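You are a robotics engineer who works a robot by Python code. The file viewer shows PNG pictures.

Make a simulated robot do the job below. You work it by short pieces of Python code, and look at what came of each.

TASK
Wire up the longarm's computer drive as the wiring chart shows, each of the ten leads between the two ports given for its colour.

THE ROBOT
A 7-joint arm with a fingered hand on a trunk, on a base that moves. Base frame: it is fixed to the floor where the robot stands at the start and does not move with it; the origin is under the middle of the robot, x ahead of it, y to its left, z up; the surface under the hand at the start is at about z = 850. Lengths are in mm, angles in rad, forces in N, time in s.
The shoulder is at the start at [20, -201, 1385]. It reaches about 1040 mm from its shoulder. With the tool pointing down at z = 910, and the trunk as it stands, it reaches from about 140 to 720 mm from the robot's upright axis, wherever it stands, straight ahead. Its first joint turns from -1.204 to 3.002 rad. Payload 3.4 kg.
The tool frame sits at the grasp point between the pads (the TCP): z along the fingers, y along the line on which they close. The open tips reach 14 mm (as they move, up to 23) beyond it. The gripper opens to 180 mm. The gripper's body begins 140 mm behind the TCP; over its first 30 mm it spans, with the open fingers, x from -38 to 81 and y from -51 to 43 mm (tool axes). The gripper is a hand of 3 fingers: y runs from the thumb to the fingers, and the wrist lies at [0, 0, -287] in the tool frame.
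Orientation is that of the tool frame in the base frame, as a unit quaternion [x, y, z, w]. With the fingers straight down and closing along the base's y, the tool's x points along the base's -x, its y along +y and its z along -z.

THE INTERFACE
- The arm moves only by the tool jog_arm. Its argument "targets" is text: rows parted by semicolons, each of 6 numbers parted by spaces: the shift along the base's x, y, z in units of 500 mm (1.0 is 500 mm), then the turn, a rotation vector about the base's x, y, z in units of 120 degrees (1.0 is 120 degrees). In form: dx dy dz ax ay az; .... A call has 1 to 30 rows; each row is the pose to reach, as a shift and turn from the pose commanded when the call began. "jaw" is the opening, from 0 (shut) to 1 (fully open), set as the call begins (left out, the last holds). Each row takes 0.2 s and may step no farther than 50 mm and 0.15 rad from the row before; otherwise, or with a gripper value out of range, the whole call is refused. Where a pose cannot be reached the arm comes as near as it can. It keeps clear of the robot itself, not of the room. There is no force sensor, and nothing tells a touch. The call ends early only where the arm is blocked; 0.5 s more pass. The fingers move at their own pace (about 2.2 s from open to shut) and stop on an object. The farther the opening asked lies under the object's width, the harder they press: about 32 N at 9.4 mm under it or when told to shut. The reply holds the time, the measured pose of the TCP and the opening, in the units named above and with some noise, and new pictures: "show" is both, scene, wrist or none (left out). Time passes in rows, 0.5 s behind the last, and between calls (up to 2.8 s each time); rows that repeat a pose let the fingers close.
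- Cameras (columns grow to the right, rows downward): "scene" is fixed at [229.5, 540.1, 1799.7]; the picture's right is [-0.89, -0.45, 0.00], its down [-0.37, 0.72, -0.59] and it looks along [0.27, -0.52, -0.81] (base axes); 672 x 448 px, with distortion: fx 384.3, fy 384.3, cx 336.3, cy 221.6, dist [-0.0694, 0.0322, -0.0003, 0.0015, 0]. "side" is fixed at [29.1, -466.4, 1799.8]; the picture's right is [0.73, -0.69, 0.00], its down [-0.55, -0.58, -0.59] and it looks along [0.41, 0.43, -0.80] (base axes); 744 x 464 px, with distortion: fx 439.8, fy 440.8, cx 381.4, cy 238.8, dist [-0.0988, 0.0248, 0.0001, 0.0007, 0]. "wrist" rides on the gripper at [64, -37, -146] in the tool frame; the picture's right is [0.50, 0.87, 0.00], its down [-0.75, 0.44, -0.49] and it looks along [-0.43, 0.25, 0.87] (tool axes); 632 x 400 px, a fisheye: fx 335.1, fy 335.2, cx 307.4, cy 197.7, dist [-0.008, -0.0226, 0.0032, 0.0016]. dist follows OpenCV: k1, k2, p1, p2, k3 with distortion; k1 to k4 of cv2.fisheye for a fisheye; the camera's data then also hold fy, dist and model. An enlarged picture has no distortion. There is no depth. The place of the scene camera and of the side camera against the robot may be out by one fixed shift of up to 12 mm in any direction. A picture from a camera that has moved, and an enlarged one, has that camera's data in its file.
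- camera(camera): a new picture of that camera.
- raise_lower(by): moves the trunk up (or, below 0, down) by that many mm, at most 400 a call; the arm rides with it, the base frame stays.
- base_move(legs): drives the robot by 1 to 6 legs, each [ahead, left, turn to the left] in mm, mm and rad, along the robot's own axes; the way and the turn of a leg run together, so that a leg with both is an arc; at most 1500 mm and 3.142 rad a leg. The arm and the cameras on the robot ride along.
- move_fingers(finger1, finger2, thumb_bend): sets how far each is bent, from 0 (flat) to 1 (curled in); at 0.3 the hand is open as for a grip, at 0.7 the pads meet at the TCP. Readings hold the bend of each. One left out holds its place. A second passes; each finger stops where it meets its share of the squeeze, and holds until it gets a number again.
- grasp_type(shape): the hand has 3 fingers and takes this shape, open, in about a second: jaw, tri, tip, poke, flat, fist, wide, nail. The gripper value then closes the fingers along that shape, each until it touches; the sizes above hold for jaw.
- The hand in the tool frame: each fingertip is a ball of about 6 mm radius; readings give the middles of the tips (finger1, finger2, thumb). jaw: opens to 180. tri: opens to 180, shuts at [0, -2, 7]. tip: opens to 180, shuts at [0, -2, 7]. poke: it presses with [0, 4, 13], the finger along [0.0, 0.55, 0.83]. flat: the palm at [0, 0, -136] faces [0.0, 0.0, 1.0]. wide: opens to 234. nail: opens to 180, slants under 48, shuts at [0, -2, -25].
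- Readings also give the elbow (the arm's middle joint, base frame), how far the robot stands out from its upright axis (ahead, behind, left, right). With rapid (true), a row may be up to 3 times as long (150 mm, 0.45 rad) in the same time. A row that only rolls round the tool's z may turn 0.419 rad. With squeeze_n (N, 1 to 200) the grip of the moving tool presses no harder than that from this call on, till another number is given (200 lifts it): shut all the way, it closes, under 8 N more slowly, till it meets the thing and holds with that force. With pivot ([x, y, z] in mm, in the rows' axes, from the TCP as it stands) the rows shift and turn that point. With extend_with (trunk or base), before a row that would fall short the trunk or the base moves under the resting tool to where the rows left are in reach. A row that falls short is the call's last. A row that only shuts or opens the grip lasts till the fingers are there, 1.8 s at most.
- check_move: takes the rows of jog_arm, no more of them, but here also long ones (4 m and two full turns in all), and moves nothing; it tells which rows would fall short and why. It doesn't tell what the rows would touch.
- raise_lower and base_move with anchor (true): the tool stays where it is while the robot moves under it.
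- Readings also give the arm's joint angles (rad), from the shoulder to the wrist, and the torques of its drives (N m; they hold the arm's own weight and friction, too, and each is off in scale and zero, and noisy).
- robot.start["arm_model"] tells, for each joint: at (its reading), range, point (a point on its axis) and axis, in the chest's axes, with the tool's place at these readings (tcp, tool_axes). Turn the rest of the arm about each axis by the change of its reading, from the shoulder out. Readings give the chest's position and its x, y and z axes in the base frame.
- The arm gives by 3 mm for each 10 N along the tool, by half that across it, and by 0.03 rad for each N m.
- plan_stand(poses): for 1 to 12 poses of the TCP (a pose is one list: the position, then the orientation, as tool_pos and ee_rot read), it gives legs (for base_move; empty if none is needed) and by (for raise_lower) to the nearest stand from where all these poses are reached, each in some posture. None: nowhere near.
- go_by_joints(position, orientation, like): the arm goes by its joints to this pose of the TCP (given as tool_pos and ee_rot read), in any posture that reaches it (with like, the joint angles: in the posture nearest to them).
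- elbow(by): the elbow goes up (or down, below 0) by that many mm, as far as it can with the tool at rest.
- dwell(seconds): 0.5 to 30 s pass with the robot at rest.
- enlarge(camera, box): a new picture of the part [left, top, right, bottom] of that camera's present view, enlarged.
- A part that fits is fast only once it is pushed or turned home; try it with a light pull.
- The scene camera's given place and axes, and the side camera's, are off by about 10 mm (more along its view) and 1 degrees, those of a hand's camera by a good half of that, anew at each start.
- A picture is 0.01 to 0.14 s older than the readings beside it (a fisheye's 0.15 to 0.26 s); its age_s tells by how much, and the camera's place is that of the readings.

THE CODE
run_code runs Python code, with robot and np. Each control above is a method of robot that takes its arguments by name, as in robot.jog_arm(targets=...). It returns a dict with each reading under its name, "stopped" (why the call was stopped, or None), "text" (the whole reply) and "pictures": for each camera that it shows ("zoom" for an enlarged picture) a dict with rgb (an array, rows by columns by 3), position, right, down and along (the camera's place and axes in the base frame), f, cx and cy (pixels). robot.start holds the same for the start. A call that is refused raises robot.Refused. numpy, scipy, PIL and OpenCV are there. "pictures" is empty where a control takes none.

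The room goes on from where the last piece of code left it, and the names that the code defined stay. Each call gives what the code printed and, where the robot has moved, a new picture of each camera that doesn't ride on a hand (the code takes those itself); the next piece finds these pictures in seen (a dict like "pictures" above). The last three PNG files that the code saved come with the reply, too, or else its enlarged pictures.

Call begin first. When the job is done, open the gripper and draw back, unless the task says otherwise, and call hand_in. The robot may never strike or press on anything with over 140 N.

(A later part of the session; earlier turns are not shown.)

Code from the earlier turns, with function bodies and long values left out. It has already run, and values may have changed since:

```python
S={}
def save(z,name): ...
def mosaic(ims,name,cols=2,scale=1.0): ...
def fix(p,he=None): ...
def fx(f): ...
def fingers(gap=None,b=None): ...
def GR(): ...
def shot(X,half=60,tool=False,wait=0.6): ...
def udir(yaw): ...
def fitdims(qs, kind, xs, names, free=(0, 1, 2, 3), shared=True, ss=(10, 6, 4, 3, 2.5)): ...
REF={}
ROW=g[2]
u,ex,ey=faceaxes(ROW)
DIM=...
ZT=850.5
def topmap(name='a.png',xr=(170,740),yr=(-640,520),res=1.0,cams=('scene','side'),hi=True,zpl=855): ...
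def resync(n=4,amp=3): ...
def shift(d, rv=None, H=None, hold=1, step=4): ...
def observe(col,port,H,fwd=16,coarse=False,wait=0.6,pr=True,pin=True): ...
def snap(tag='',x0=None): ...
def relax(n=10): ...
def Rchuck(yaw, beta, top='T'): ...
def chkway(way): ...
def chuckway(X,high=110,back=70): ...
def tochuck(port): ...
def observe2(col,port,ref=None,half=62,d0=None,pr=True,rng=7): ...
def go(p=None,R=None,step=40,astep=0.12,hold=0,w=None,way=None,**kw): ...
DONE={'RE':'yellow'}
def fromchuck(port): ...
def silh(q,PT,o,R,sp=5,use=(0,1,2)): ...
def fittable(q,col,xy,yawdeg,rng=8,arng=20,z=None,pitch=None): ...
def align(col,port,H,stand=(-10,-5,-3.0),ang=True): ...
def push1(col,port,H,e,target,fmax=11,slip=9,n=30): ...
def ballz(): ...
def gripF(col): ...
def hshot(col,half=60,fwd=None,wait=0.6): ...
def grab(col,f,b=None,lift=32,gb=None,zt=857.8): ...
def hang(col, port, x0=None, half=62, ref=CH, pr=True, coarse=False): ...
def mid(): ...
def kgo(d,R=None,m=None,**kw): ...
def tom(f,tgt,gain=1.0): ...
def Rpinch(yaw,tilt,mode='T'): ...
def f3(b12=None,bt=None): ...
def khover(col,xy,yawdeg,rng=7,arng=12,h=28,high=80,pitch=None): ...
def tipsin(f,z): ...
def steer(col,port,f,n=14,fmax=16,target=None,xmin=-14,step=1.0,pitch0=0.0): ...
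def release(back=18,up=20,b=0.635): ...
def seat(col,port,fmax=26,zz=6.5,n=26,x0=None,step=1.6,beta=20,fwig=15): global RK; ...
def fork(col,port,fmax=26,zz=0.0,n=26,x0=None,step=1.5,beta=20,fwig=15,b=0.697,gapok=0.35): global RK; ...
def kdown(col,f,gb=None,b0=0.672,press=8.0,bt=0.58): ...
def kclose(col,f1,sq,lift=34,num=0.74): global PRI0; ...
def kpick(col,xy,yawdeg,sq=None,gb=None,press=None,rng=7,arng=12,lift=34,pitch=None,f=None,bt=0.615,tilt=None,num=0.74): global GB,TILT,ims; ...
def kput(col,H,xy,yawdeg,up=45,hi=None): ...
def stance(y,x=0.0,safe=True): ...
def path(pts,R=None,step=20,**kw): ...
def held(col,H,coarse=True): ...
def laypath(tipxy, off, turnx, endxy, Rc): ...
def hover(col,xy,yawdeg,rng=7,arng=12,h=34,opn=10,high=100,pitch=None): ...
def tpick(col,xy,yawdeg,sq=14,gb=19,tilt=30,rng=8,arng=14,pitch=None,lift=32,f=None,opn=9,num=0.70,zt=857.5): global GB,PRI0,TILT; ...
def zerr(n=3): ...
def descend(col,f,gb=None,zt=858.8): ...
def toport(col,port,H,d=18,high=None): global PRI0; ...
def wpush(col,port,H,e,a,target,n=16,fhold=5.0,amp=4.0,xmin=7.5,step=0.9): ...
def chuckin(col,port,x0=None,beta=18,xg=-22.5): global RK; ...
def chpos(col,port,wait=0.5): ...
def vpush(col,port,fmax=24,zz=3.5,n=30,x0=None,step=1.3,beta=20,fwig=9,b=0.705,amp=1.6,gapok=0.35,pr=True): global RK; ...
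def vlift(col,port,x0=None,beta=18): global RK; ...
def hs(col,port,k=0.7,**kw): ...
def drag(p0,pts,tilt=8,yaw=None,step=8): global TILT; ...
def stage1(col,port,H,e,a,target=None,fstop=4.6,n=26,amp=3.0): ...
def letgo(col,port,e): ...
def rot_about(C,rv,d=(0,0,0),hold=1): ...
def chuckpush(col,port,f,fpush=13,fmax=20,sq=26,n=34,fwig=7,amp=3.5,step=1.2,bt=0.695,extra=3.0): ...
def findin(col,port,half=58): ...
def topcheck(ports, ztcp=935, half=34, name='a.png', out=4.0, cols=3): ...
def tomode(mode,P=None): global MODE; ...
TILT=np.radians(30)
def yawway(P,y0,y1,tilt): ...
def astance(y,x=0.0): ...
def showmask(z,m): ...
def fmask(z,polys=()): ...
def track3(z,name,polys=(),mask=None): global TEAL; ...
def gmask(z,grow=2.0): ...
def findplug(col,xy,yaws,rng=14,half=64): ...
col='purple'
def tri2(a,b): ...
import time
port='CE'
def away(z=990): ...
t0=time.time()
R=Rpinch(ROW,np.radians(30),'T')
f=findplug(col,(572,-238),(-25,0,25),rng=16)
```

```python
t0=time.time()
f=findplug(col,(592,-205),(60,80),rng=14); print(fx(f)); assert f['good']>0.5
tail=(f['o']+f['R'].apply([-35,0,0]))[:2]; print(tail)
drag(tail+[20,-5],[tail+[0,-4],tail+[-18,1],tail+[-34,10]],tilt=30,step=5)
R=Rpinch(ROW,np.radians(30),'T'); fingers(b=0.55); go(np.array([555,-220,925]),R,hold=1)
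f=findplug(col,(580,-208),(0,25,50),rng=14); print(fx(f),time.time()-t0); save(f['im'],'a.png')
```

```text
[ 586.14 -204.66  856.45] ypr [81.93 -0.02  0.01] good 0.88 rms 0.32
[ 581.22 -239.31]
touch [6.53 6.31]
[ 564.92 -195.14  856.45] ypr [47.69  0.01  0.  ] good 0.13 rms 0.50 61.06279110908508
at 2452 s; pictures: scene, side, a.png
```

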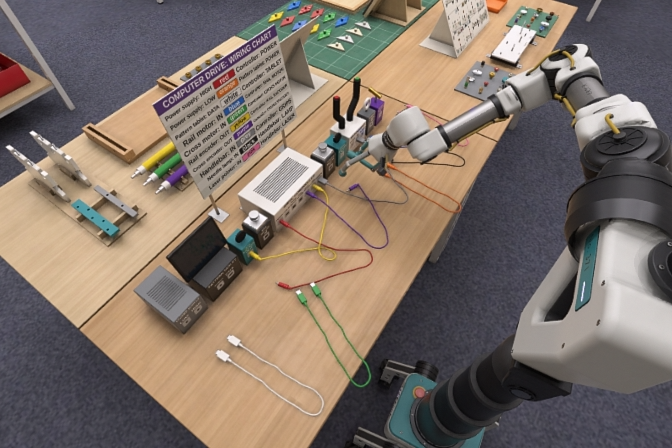

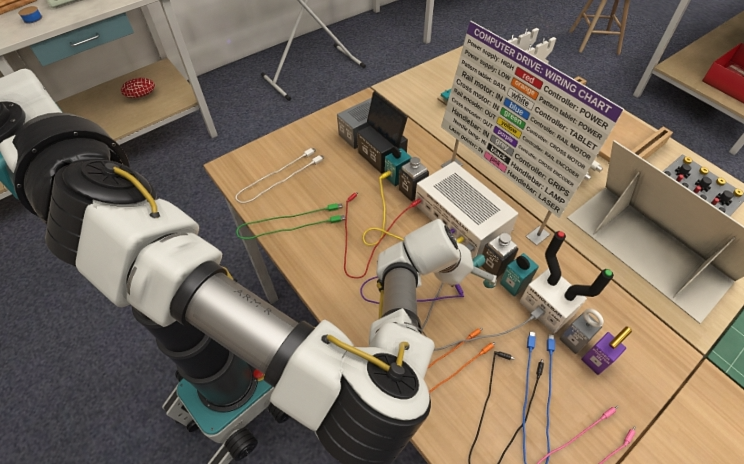

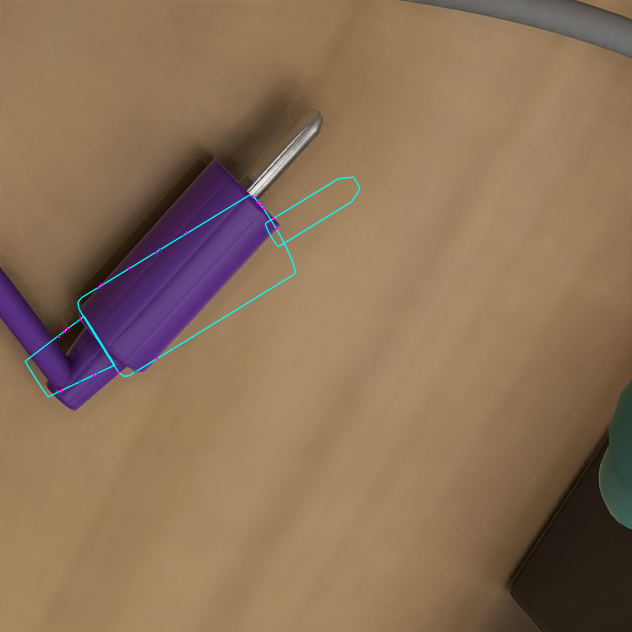

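```python
t0=time.time(); port='CENC'
f=findplug(col,(561,-193),(65,),rng=8); print(fx(f)); assert f['good']>0.5
H=tpick(col,f['o'][:2],np.degrees(f['x'][3]),zt=859.0,gb=21); print(time.time()-t0)
```

```text
[ 558.93 -190.8   856.45] ypr [65.85  0.01 -0.01] good 0.89 rms 0.34
hover [ 560.23 -191.8   856.44] ypr [65.85 -0.    0.01] good 0.81 rms 0.48 sync [ 0.61  0.27 -0.86] elbow [164.6, -333.6, 1330.3]
zerr [0.7 0.8 0.6]
down [ 560.94 -190.68  856.45] ypr [65.84 -0.02 -0.01] good 0.70 rms 0.55 [[-19.3, 17.3, 4.1], [-19.0, -16.4, 4.7]] [-0.2 -0.3  1. ]
closed [[10.7, 4.9, 9.6], [-9.1, 5.4, 9.2]] [ 0.1 -0.9 -3.1]
held [18.61 -0.27 -5.04] ypr [-0.59  0.38  0.  ] good 0.55 rms 0.49 [-0.1 -4.9] [[10.7, 4.9, 9.6], [-9.3, 4.1, 9.0]] [0.68, 0.68]
94.84833335876465
at 2472 s; pictures: scene, side, a.png
```

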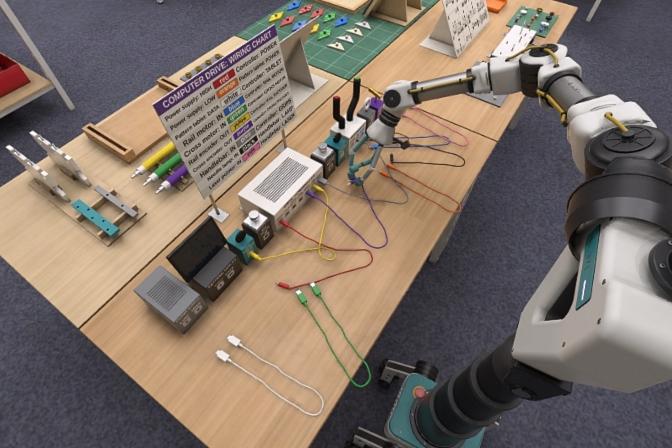

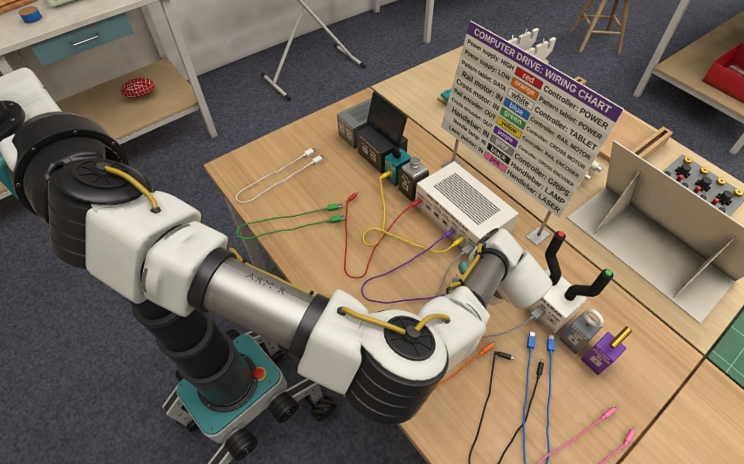

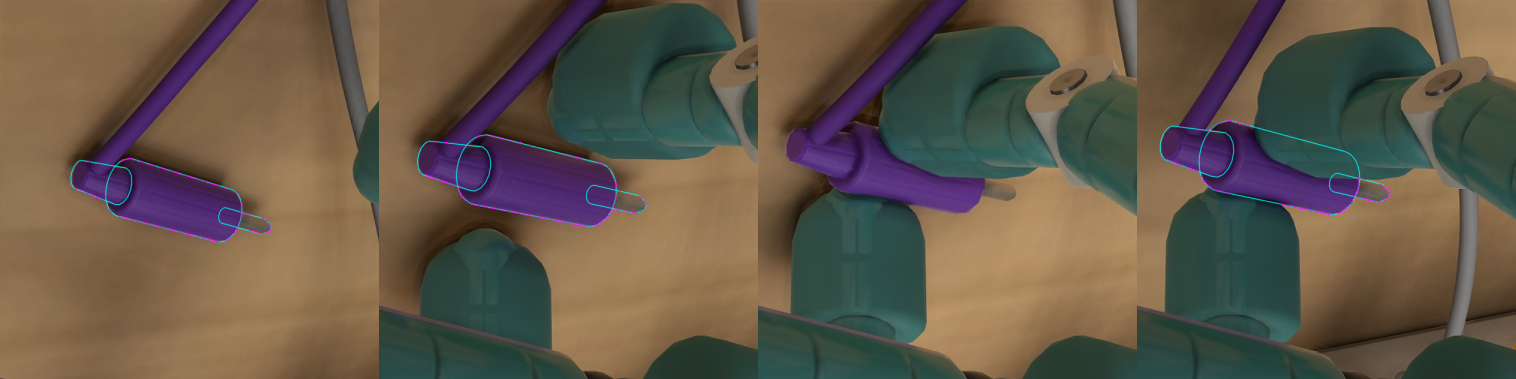

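```python
t0=time.time()
path([(545,-255,902)],Rpinch(ROW,TILT,'T'),step=8); H=held(col,H)
H,e,a=toport(col,port,H); save(H['im'],'c.png')
assert H['ncc']>0.7 and np.hypot(e[1],e[2])<1.2 and H['good']>0.35
H,e,a=stage1(col,port,H,e,a); print(time.time()-t0)
```

```text
held [18.29 -0.1  -5.07] ypr [-0.45  0.27 -0.  ] good 0.55 rms 0.42 [[10.7, 4.9, 9.6], [-9.3, 4.1, 9.0]]
e [-18.64  -0.97   0.31] ang [ 0.1  0.1 -0.1] hand 18.6 [-0.2 -5.5] [-0.3  0.3] g 0.53 ncc 0.94 F [ 0.5  0.1 -0.3]
e [-10.29   0.5    0.06] ang [ 0.1  0.2 -0.1] hand 18.6 [-0.1 -5.5] [-0.3  0.5] g 0.53 ncc 0.96 F [ 0.7  0.2 -0.5]
e [-4.56  0.33 -0.45] ang [-0.   0.4 -0.1] hand 18.6 [-0.2 -5.5] [-0.4  0.6] g 0.53 ncc 0.96 F [ 0.6  0.1 -0.3]
e [-3.25 -0.16 -0.2 ] ang [ 0.2  0.1 -0.2] hand 18.6 [-0.2 -5.5] [-0.3  0.4] g 0.53 ncc 0.96 F [ 0.9  0.1 -0.8]
 [-2.4 -0.4 -0.1 a0,0 h19 F0.1] [-0.7 -0.0 0.3 a0,0 h19 F0.6] [-0.0 0.3 0.1 a0,0 h19 F0.6] [0.7 -0.0 -0.5 a0,1 h19 F0.3] [2.1 -0.3 -0.3 a-1,1 h18 F0.6] [2.6 -0.2 -0.4 a1,-0 h18 F2.2] [3.2 -0.3 -0.5 a0,-1 h17 F1.9] [3.5 -0.2 -0.4 a0,-1 h17 F3.6] [3.5 -0.2 -0.2 a2,-2 h16 F3.5] [3.6 -0.2 -0.2 a-2,-1 h16 F3.7] [4.1 -0.2 -0.2 a2,-1 h15 F4.0] [4.0 0.1 -0.0 a-2,-2 h14 F4.2] [4.6 -0.1 -0.2 a1,-2 h14 F5.4] [6.2 -0.1 -0.1 a-1,-1 h14 F2.3] [6.6 0.0 -0.0 a-1,-1 h14 F3.2] [6.9 -0.2 -0.2 a1,-2 h14 F5.4] [6.9 -0.1 -0.1 a0,-1 h14 F5.5] [7.0 -0.0 -0.1 a1,-1 h13 F6.2] [[8.7, 1.7, 7.9], [-9.0, -0.3, 7.8]] g 0.45 ncc 0.94
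292.45034432411194
at 2509 s; pictures: scene, side, c.png, a.png
```

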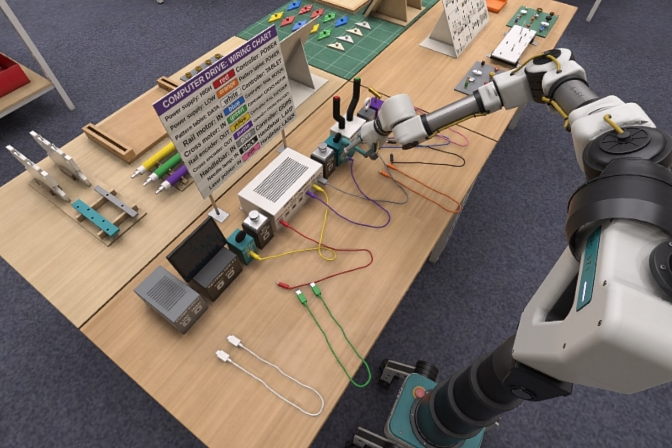

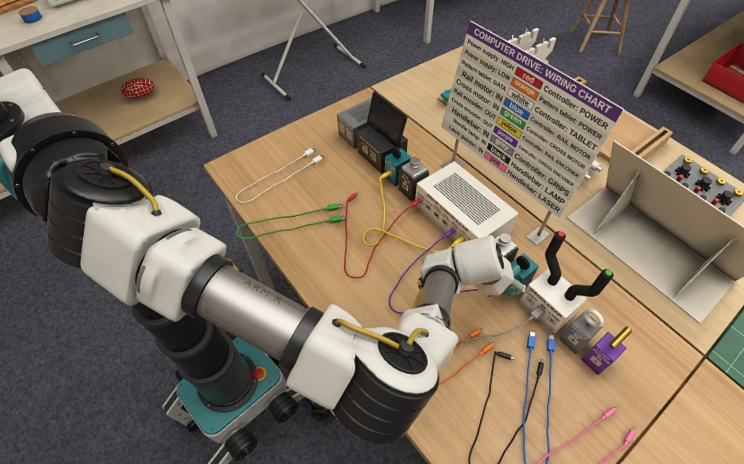

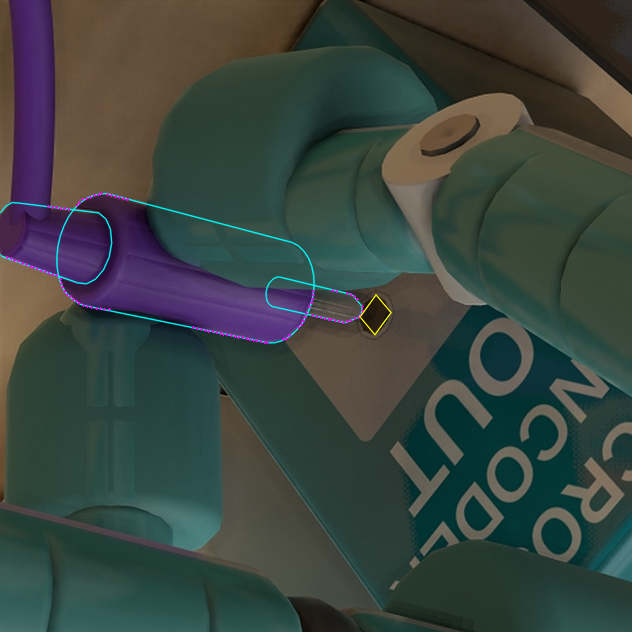

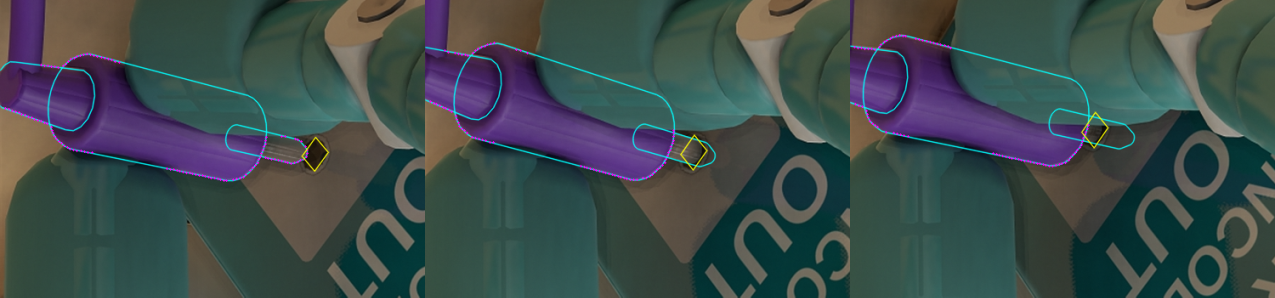

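```python
def finish(col,port,e,**kw):
    f=letgo(col,port,e); assert f['good']>0.35 and f['depth']>1.5
    f=chuckin(col,port); save(f['im'],'c.png'); assert f['good']>0.35 and f['depth']>1.0 and abs(f['tips'][:2,1].mean())<2.5
    return chuckpush(col,port,f,n=40,**kw)
t0=time.time(); f=finish(col,port,e); print(time.time()-t0)
```

```text
depth 7.3 ang [ 1.2 -0.6  0.2] tips [[-27.0, 18.5, 24.3], [-26.7, -18.8, 22.9], [-13.7, 0.1, 83.2]] g 0.70 ncc 0.96 F [ 0.5  0.1 -0.2]
depth 7.4 ang [ 1.4 -0.7  0.4] tips [[-45.3, -14.4, 8.0], [-45.1, 16.2, 8.7], [-34.5, 0.8, 40.4]] g 0.77 ncc 0.85 F [-10.1  -6.7   3.6]
depth 7.1 ang [ 0.5 -2.8 -0.3] tips [[-38.9, -15.2, -6.6], [-39.3, 14.1, -5.1], [-27.1, -0.3, 25.5]] g 0.77 ncc 0.80 F [-10.1  -6.8   3.7]
depth 7.1 ang [ 0.5 -2.8  0. ] tips [[-24.7, -14.1, -9.8], [-24.9, 17.0, -9.3], [-12.8, 0.9, 22.3]] g 0.67 ncc 0.64 F [-8.7 -6.6  3.4]
depth 7.2 ang [ 0.5 -2.8 -1.4] tips [[-24.9, -14.1, -10.1], [-25.1, 17.0, -8.8], [-13.1, 0.2, 22.4]] g 0.79 ncc 0.64 F [-7.5 -6.6  2.7]
grip [[8.4, 6.3, 5.9], [-7.9, 7.2, 5.6], [-0.5, -9.8, 8.9]] [-3.3 -0.1 -1.9]
  track weak 0.48   track weak 0.47   track weak 0.47 gap0 6.4  [-0.0 -1.2 -0.8|-5,-1] [-0.5 0.1 -0.3|-2,-1] [-0.0 0.3 0.1|1,-1] [0.1 -0.9 0.0|4,-2] [2.2 0.6 0.5|5,-2] [0.5 0.8 0.1|8,-3] [2.6 -1.8 -0.9|8,-3] [3.6 0.9 0.1|8,-2] [3.4 -0.2 1.4|10,-3] [4.2 0.1 -0.9|12,-5] [4.5 -1.5 -0.2|15,-5] [5.8 0.5 0.3|9,-3] [7.3 0.2 1.2|9,-4] [8.2 0.1 -0.1|11,-4] [8.3 -0.2 0.9|12,-4] [9.7 -0.2 0.6|11,-5]
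[[7.5, 7.3, 6.0], [-7.4, 8.2, 5.2], [0.3, -7.9, 6.7]]
depth 13.8 ang [0.2 0.2 0.3] tips [[-36.9, -14.4, -3.9], [-35.3, 15.4, -4.1], [-26.5, 0.6, 26.7]] g 0.68 ncc 0.73 F [-0.8  0.   0.4]
GAP -0.1
314.5291585922241
at 2566 s; pictures: scene, side, b.png, c.png, a.png
```

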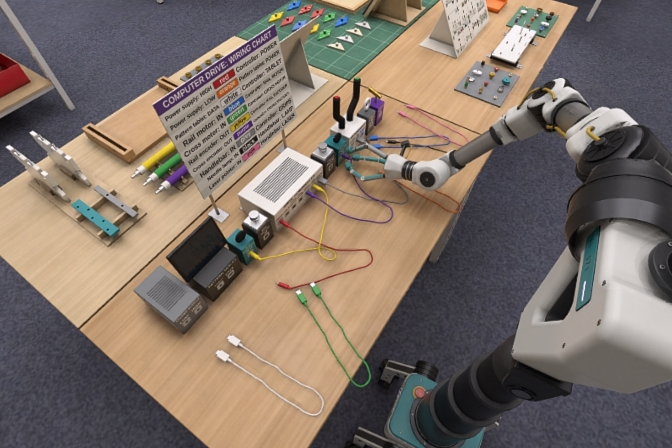

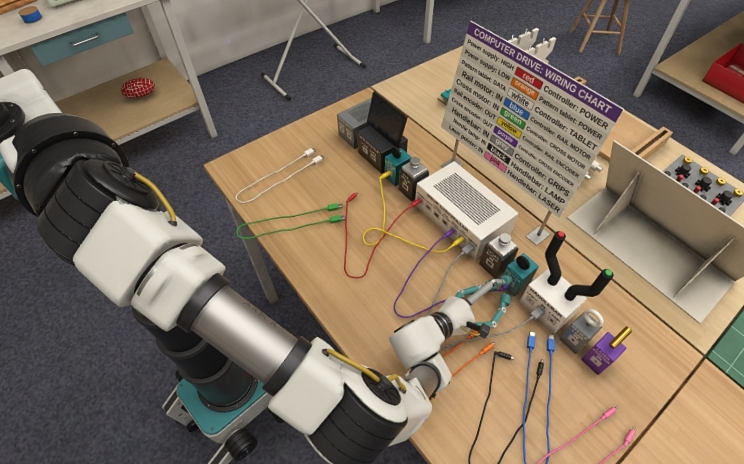

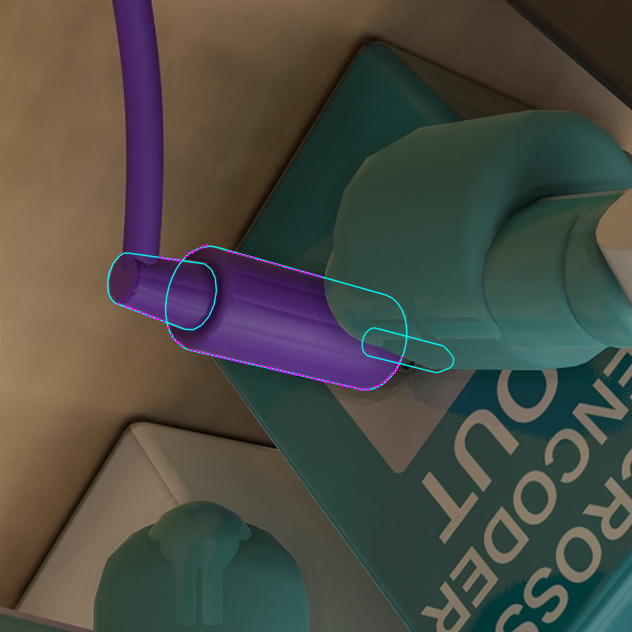

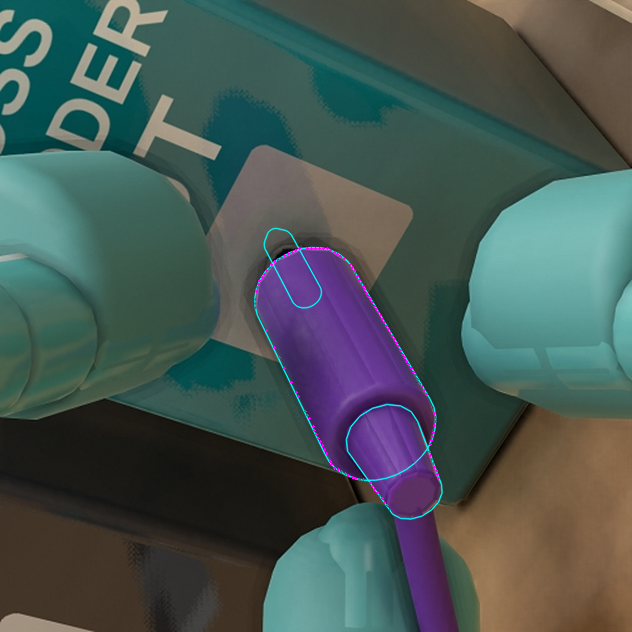

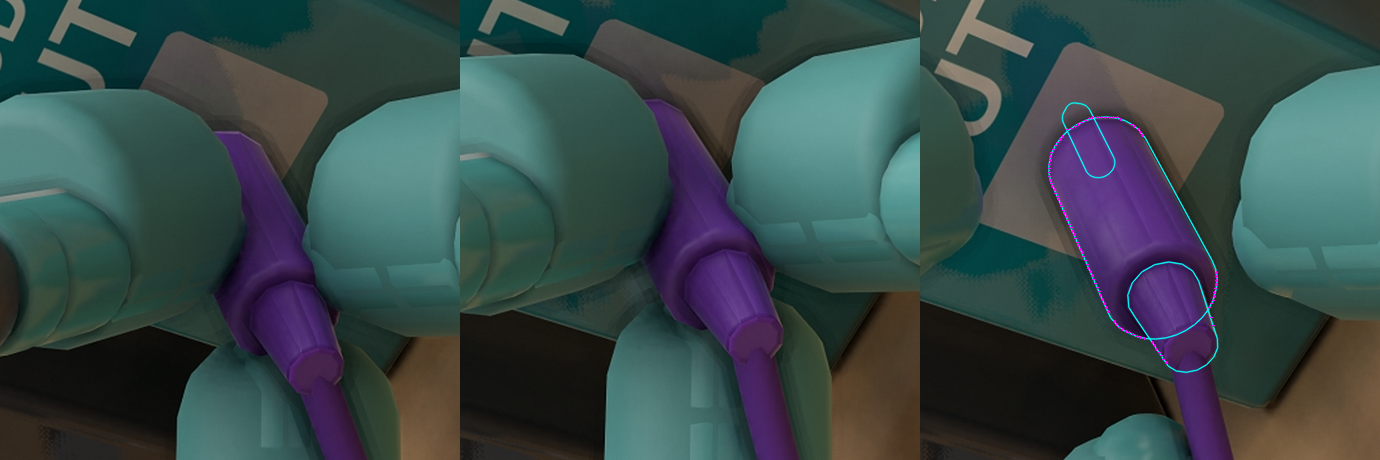

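```python
DONE[port]=col; away()
stance(560); resync()
```

```text
base [1.4, 560.5, -0.003] tool [545.0, 55.3, 986.6] elbow [58.1, -21.2, 1342.8]
at 2578 s; pictures: scene, side
```

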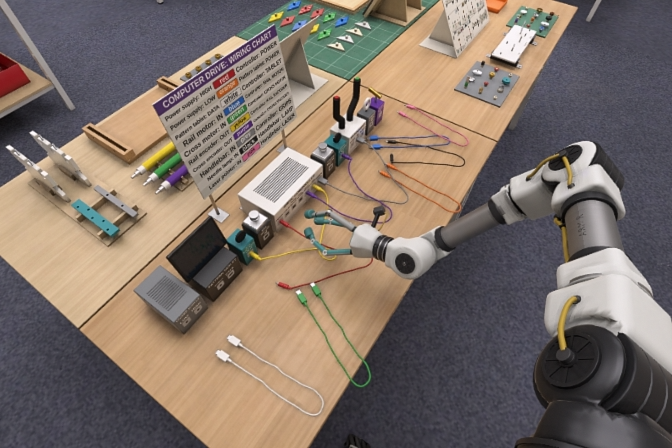

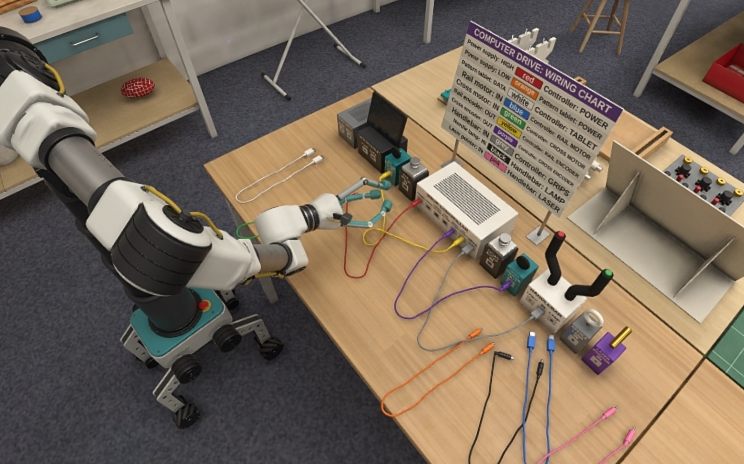

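```python
col='green'; S['gw']=None; GB=22.0; TILT=np.radians(60); t0=time.time()
f=khover(col,(490,165),-30,rng=9,arng=12); o=f['o'].copy(); qs=[]; P0,R0=S['p'].copy(),S['R']
for dP,yw,tl in [([0,0,0],-30,60),([10,10,10],-5,45),([-10,-25,10],-10,20)]:
    go(P0+dP,Rpinch(np.radians(yw),np.radians(tl),'K'),hold=1); p,z=shot(o-10*udir(np.radians(-30)),55); qs.append(fix(z))
xs=[fittable(q,col,o[:2],-30,rng=4,arng=4)['x'] for q in qs]; print(np.round(xs,2))
dd,X,ims_=fitdims(qs,'usbb',xs,['w','h','l','pw','ph','L'],free=(0,1,3)); print({k:round(v,2) for k,v in dd.items()},np.round(X,2)); mosaic(ims_,'a.png',cols=3,scale=0.8); print(time.time()-t0)
```

```text
hover [489.96 165.2  856.5 ] ypr [-30.36   0.04  -0.02] good 0.76 rms 0.43 sync [-0.41 -0.47 -0.16] elbow [98.7, 28.4, 1222.3]
[[489.59 165.45 856.49  -0.53  -0.     0.  ]
 [489.82 165.   856.5   -0.53   0.    -0.  ]
 [490.84 164.76 856.49  -0.53   0.     0.  ]]
{'w': np.float64(15.76), 'h': np.float64(12.45), 'l': np.float64(13.04), 'pw': np.float64(12.56), 'ph': np.float64(6.06), 'c': 2, 'cw': 1, 'rr': 1.5, 'L': np.float64(27.77), 'r1': 3.8, 'r2': 2.8, 'rl': 10.0} [[489.45 165.53 856.49  -0.53  -0.     0.  ]
 [489.51 164.82 856.5   -0.55   0.    -0.  ]
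 [490.81 164.78 856.49  -0.53   0.     0.  ]]
61.67590093612671
at 2590 s; pictures: scene, side, a.png
```

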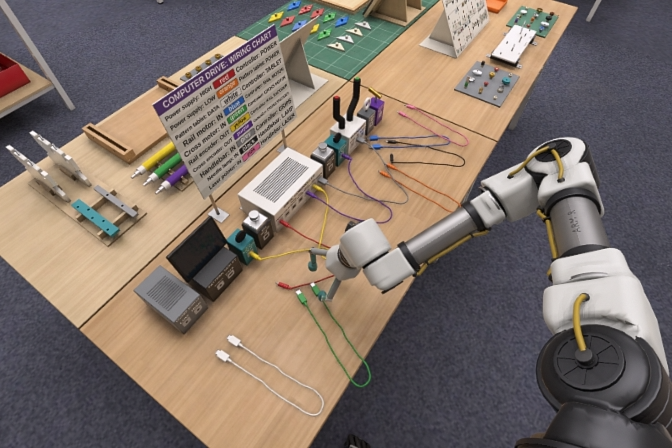

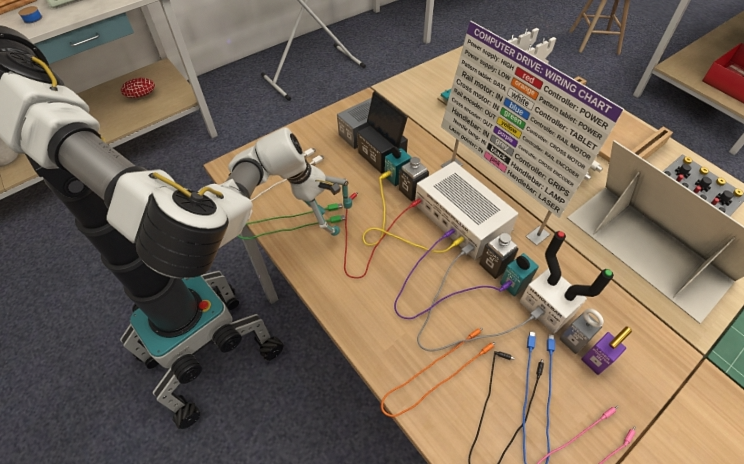

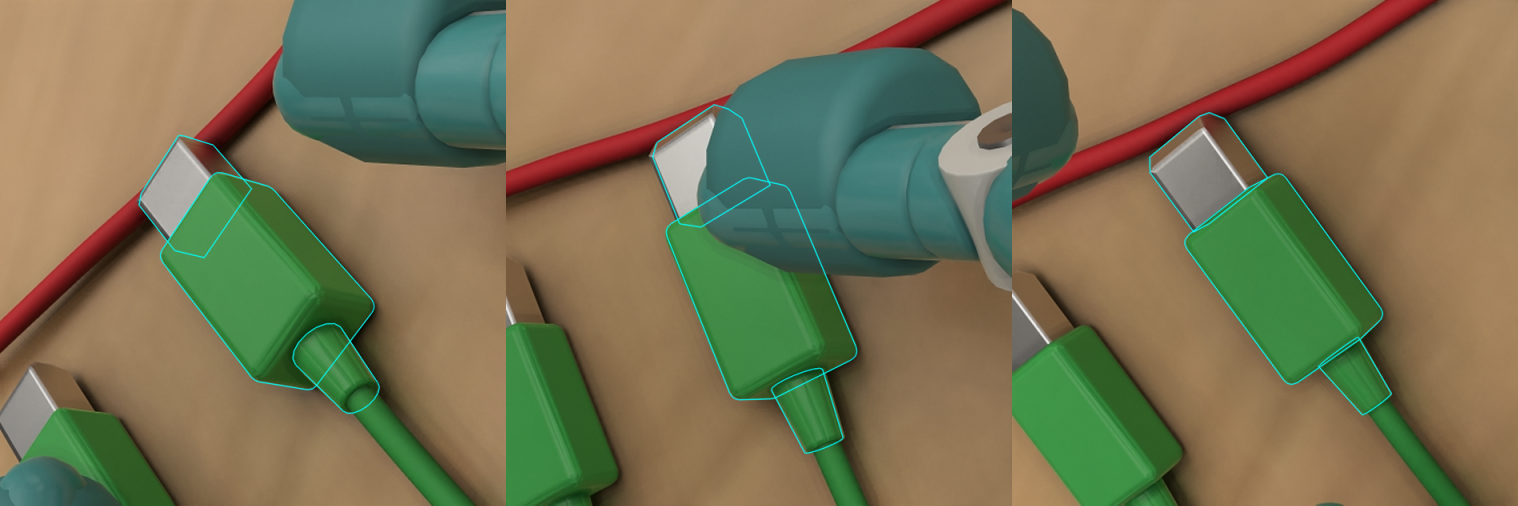

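```python
t0=time.time(); qs2=[qs[0],qs[2]]; lf=np.array([np.sin(np.radians(30)),np.cos(np.radians(30)),0])
for dP,yw,tl in [(62*lf+[0,0,5],-30,40),(110*lf+[0,0,10],-45,30)]:
    go(P0+dP,Rpinch(np.radians(yw),np.radians(tl),'K'),hold=1); p,z=shot(o-10*udir(np.radians(-30)),55); qs2.append(fix(z))
xs=[fittable(q,col,o[:2],-30,rng=5,arng=4)['x'] for q in qs2]; print(np.round(xs,2))
DIM['usbb'].update(w=16.5,h=13,l=13,pw=11,ph=8)
for x in xs: x[2]=ZT+6.7
dd,X,ims_=fitdims(qs2,'usbb',xs,['w','h','l','pw','ph','L'],free=(0,1,3)); print({k:round(float(v),2) for k,v in dd.items()},np.round(X,2)); mosaic(ims_,'a.png',cols=4,scale=0.7); print(time.time()-t0)
mosaic([REF[k][0].astype(np.uint8) for k in ('CM','CMOT','RM','RMOT')],'b.png',cols=4,scale=0.9)
```

```text
[[489.59 165.45 856.49  -0.53  -0.     0.  ]
 [490.84 164.76 856.49  -0.53   0.     0.  ]
 [488.29 164.73 856.49  -0.53  -0.     0.  ]
 [489.33 166.21 856.5   -0.53   0.     0.  ]]
{'w': 15.66, 'h': 12.49, 'l': 12.78, 'pw': 11.0, 'ph': 9.36, 'c': 2.0, 'cw': 1.0, 'rr': 1.5, 'L': 27.55, 'r1': 3.8, 'r2': 2.8, 'rl': 10.0} [[488.67 165.55 857.2   -0.53  -0.     0.  ]
 [490.57 164.48 857.2   -0.53   0.     0.  ]
 [487.7  164.81 857.2   -0.55  -0.     0.  ]
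 [489.13 166.72 857.2   -0.53   0.     0.  ]]
25.02008056640625
at 2594 s; pictures: scene, side, a.png, b.png
```

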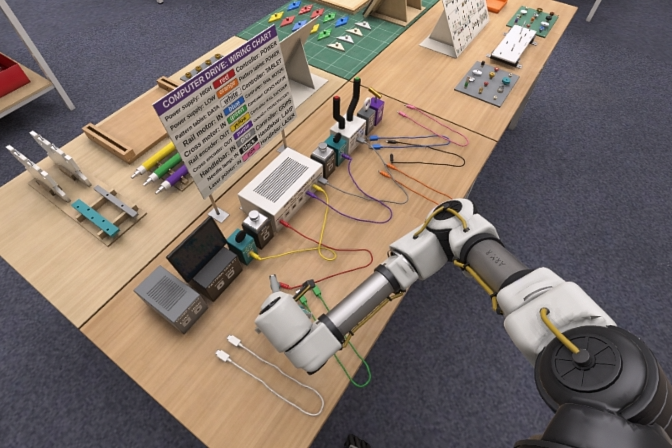

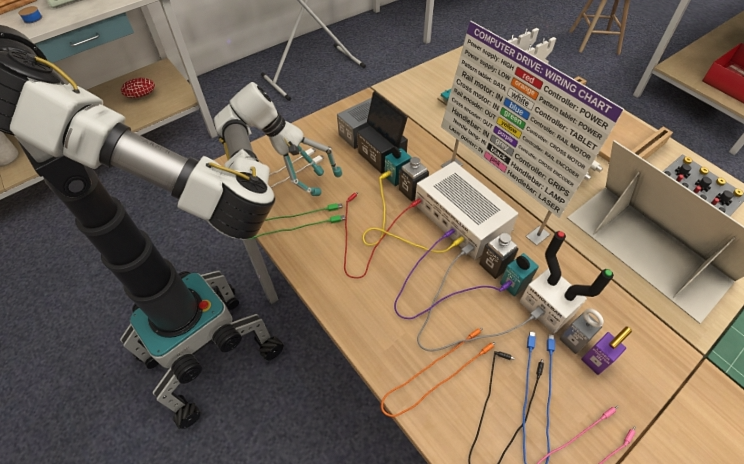

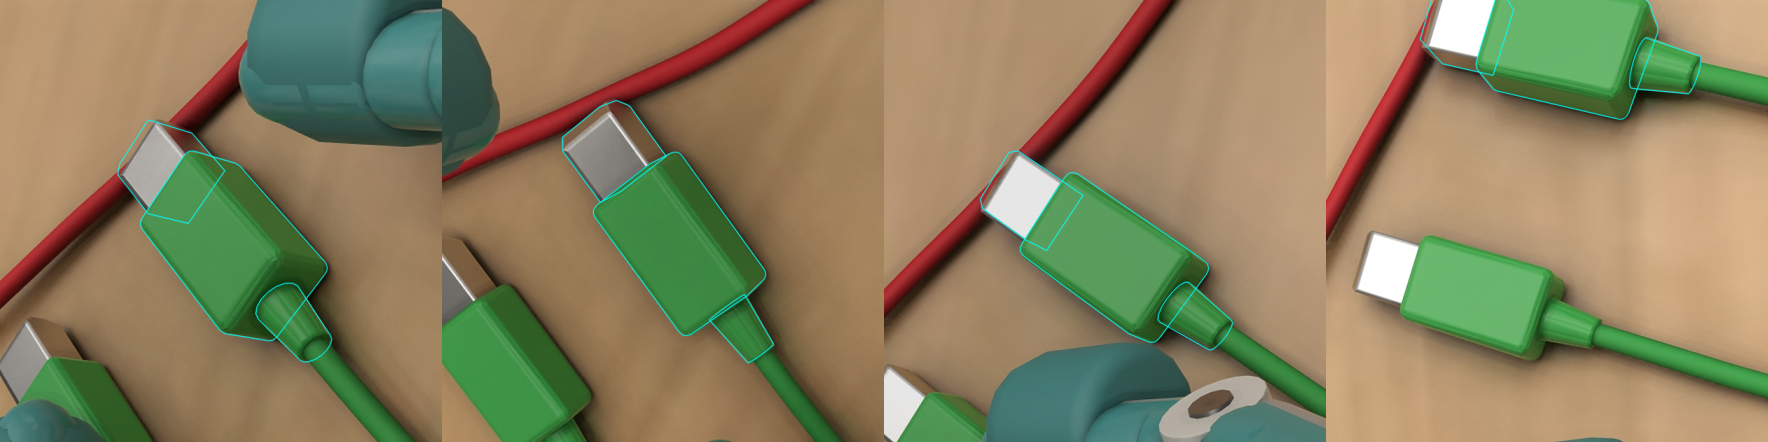

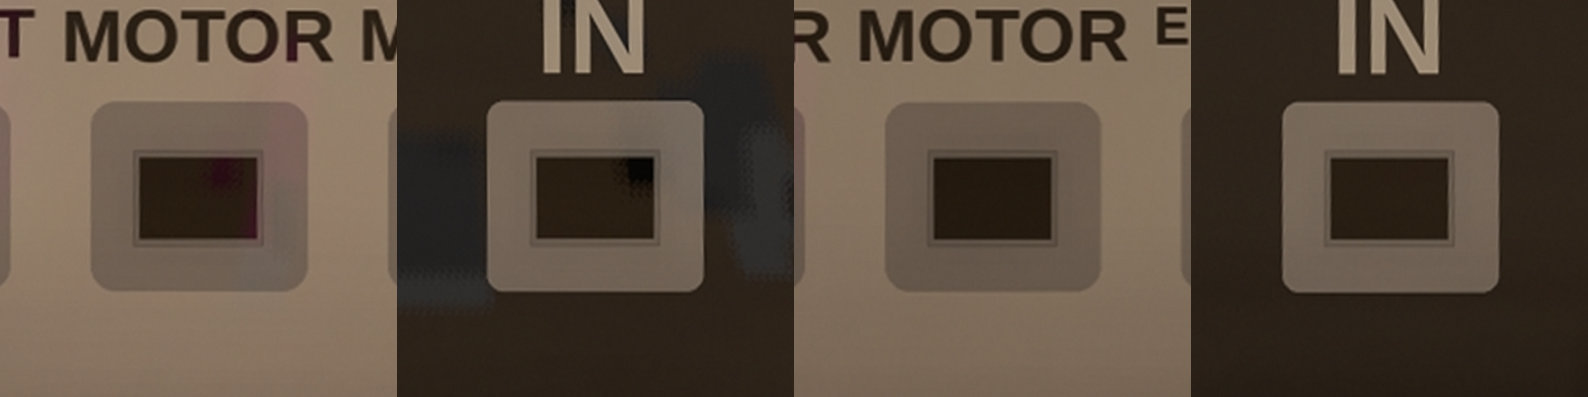

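```python
t0=time.time()
DIM['usbb'].update(w=16,h=13,l=12.3,pw=12,ph=8,c=1.7,cw=1.1,rr=2.0,L=28)
for x in xs: x[2]=ZT+6.4
dd,X,ims_=fitdims(qs2,'usbb',xs,['w','h','l','L'],free=(0,1,3),ss=(6,4,3,2.5)); print({k:round(float(v),2) for k,v in dd.items()}); mosaic([i[100:450,100:450] for i in ims_[:3]],'b.png',cols=3,scale=1.5)
DIM['usbb'].update(w=float(dd['w']),h=float(dd['h']),l=float(dd['l']))
go(P0+[0,0,10],R0)
H=kpick(col,(490,165),-30.3,sq=25); print(time.time()-t0)
```

```text
{'w': 15.92, 'h': 12.83, 'l': 12.23, 'pw': 12.0, 'ph': 8.0, 'c': 1.7, 'cw': 1.1, 'rr': 2.0, 'L': 27.88, 'r1': 3.8, 'r2': 2.8, 'rl': 10.0}
hover [490.76 164.77 856.91] ypr [-30.39   0.17   0.04] good 0.88 rms 0.34 sync [ 0.12 -0.5   0.49] elbow [116.2, 30.4, 1230.0]
down [489.83 164.66 856.93] ypr [-30.7   -0.17   0.01] good 0.90 rms 0.44 [[-23.2, -19.8, 1.0], [-24.0, 17.1, 0.0]]  -4.7 -5.4 -6.8
closed [[10.7, 3.7, 6.2], [-13.2, 4.1, 4.7]] [-0.6  0.2 -0. ]
held [22.69  1.43  4.18] ypr [ 1.44 -1.89  0.29] good 0.72 rms 0.38 [0.9 3.4] balls [0.7 1.3 4.4] [[10.7, 3.7, 6.2], [-13.2, 4.1, 4.7]] [0.68, 0.67]
88.0550549030304
at 2616 s; pictures: scene, side, b.png, a.png
```

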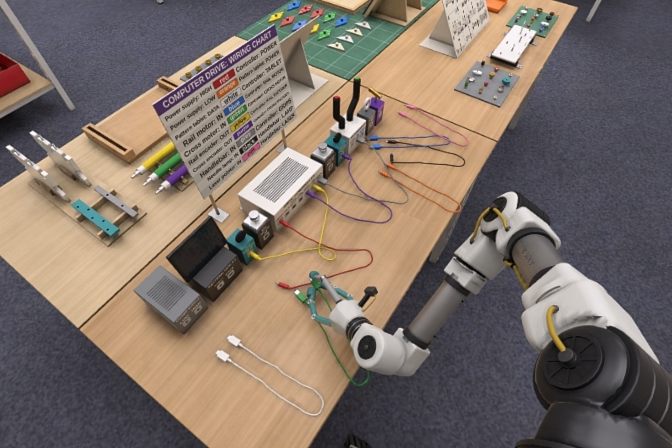

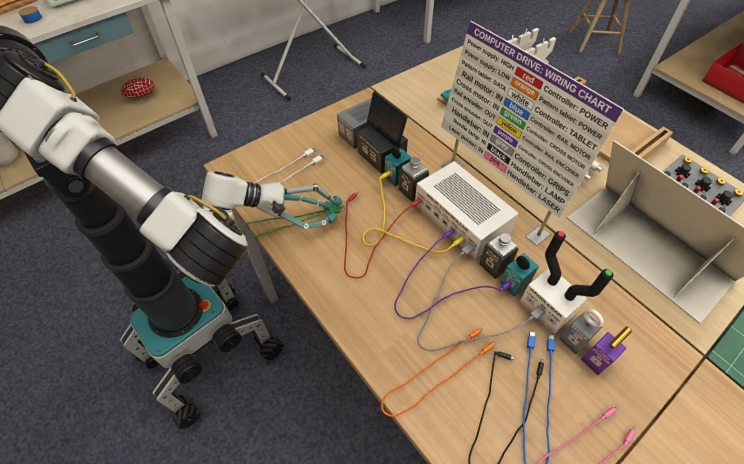

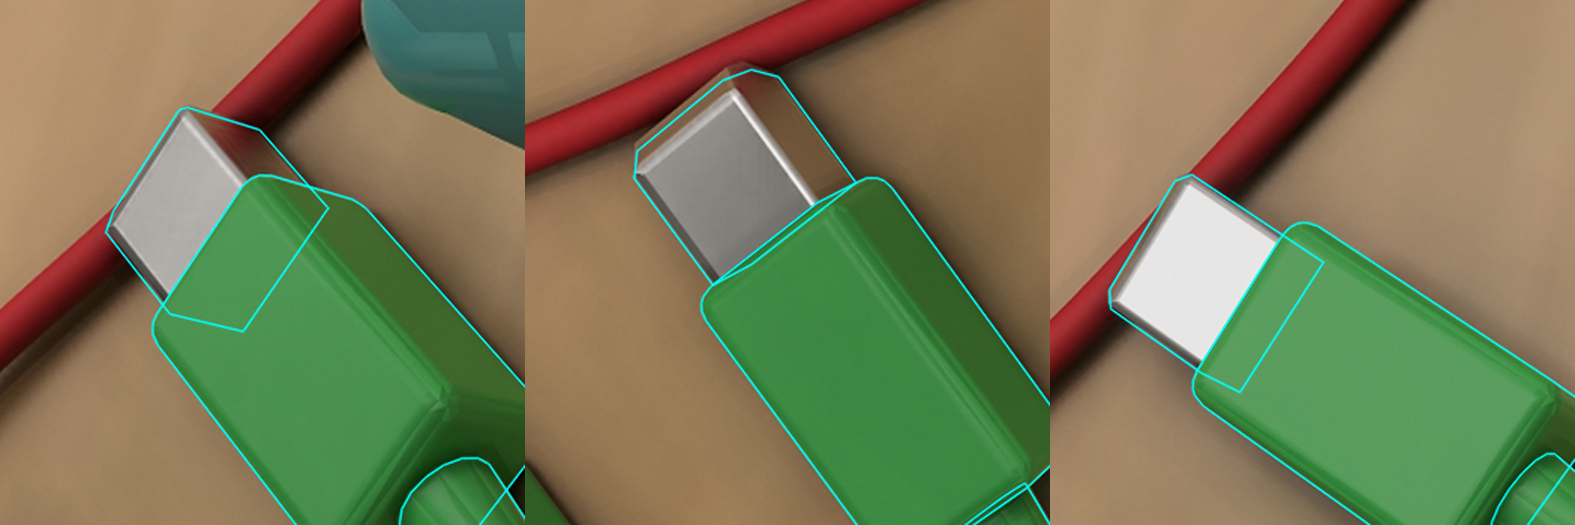

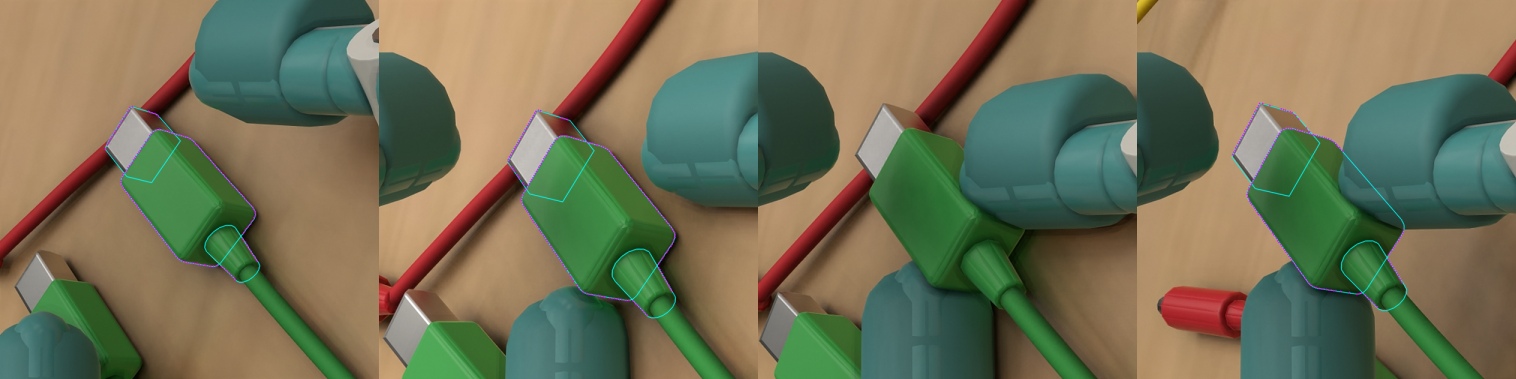

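```python
t0=time.time(); port='CMOT'
Rc=Rpinch(np.radians(-20),TILT,'K')
path([(470,160,930),(470,130,1010),(480,80,1040)],Rc,step=18)
stance(300,safe=False); resync(); H=held(col,H)
Rc=Rpinch(ROW,TILT,'K'); path([(540,-205,960)],Rc,step=15); H=held(col,H); save(H['im'],'a.png'); print(time.time()-t0)
```

```text
base [1.9, 303.6, 0.005] tool [483.9, -167.6, 1040.6] elbow [36.7, -281.1, 1390.8]
held [22.78  1.29  5.29] ypr [ 1.05 -4.82  0.87] good 0.71 rms 0.44 [[10.7, 3.7, 6.2], [-13.2, 4.1, 4.7]]
held [22.17  1.    5.73] ypr [ 1.66 -3.48  1.23] good 0.69 rms 0.54 [[10.7, 3.7, 6.2], [-13.2, 4.1, 4.7]]
76.033775806427
at 2633 s; pictures: scene, side, a.png
```

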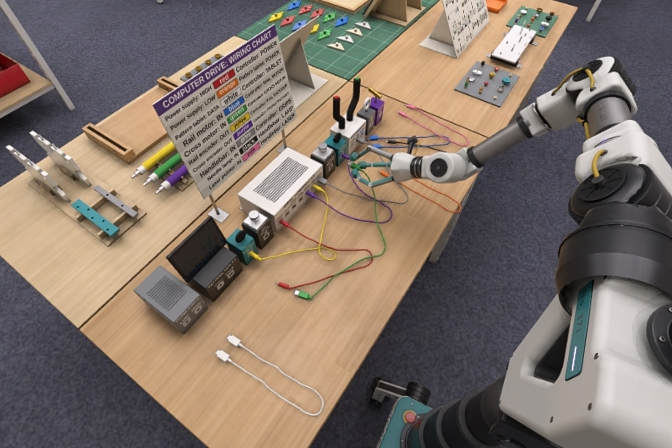

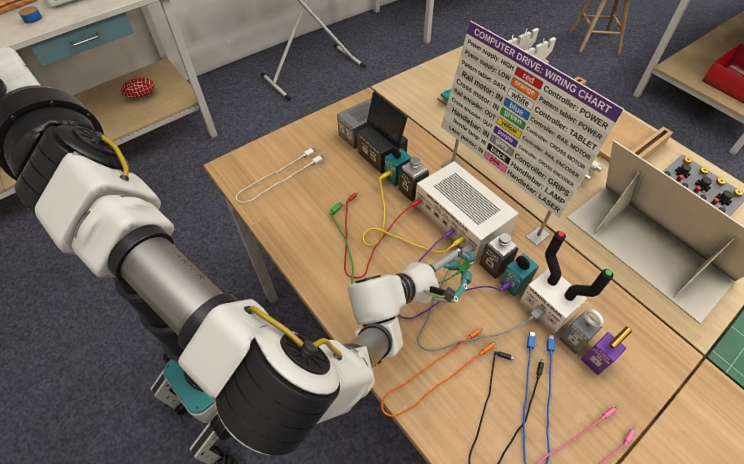

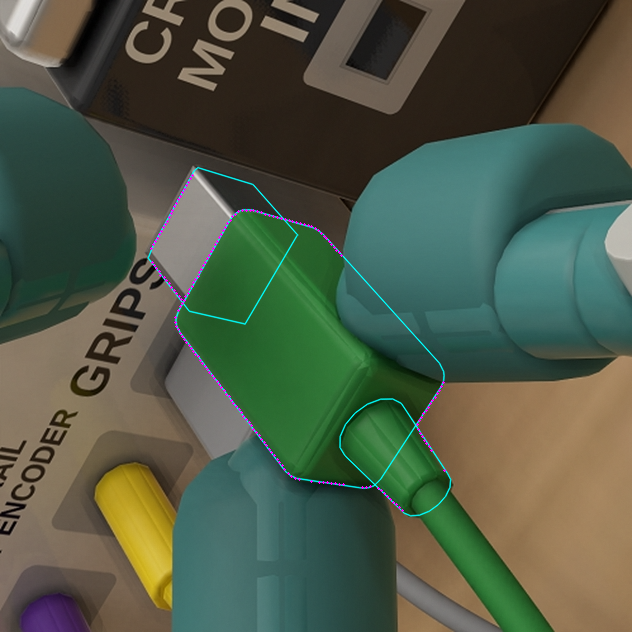

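```python
def usbalign(col,port,H):
    H,e,a=toport(col,port,H)
    for k in range(2):
        if np.abs(a).max()<0.8 and np.hypot(e[1],e[2])<0.6: break
        shift([-2.5-e[0],-e[1],-e[2]],np.radians([-a[2],-a[1],-a[0]]),H); H,e,a=observe(col,port,H)
    save(H['im'],'c.png'); return H,e,a
t0=time.time(); H,e,a=usbalign(col,port,H); print(time.time()-t0)
```

```text
e [-17.15   2.01   0.24] ang [-0.7 -0.9  0.8] hand 22.8 [0.8 3.6] [ 0.8 -4.4] g 0.72 ncc 0.92 F [-0.3 -0.  -0.1]
e [-10.72  -0.36   0.29] ang [-0.4 -0.5  0.6] hand 22.5 [0.6 3.9] [ 1.1 -3.8] g 0.59 ncc 0.87 F [-0.7 -0.3  0.2]
e [-4.83 -0.17 -0.48] ang [-0.6 -1.   0.5] hand 22.6 [0.7 3.7] [ 0.9 -4.5] g 0.67 ncc 0.86 F [ 0.8 -0.3 -0.8]
e [-3.05 -0.01  0.3 ] ang [-0.7 -1.   0.5] hand 22.6 [0.7 3.7] [ 0.9 -4.4] g 0.68 ncc 0.87 F [ 0.8  0.1 -0.4]
e [-2.86  1.   -0.52] ang [-0.2  0.3  0.6] hand 22.6 [0.7 3.7] [ 0.8 -4.4] g 0.67 ncc 0.85 F [ 3.1  0.1 -2.1]
e [-1.8  -0.65  0.66] ang [ 0.3 -0.3 -0.4] hand 22.7 [0.7 3.7] [ 0.8 -4.5] g 0.66 ncc 0.89 F [ 1.4  0.3 -0.8]
105.07713723182678
at 2647 s; pictures: scene, side, c.png
```

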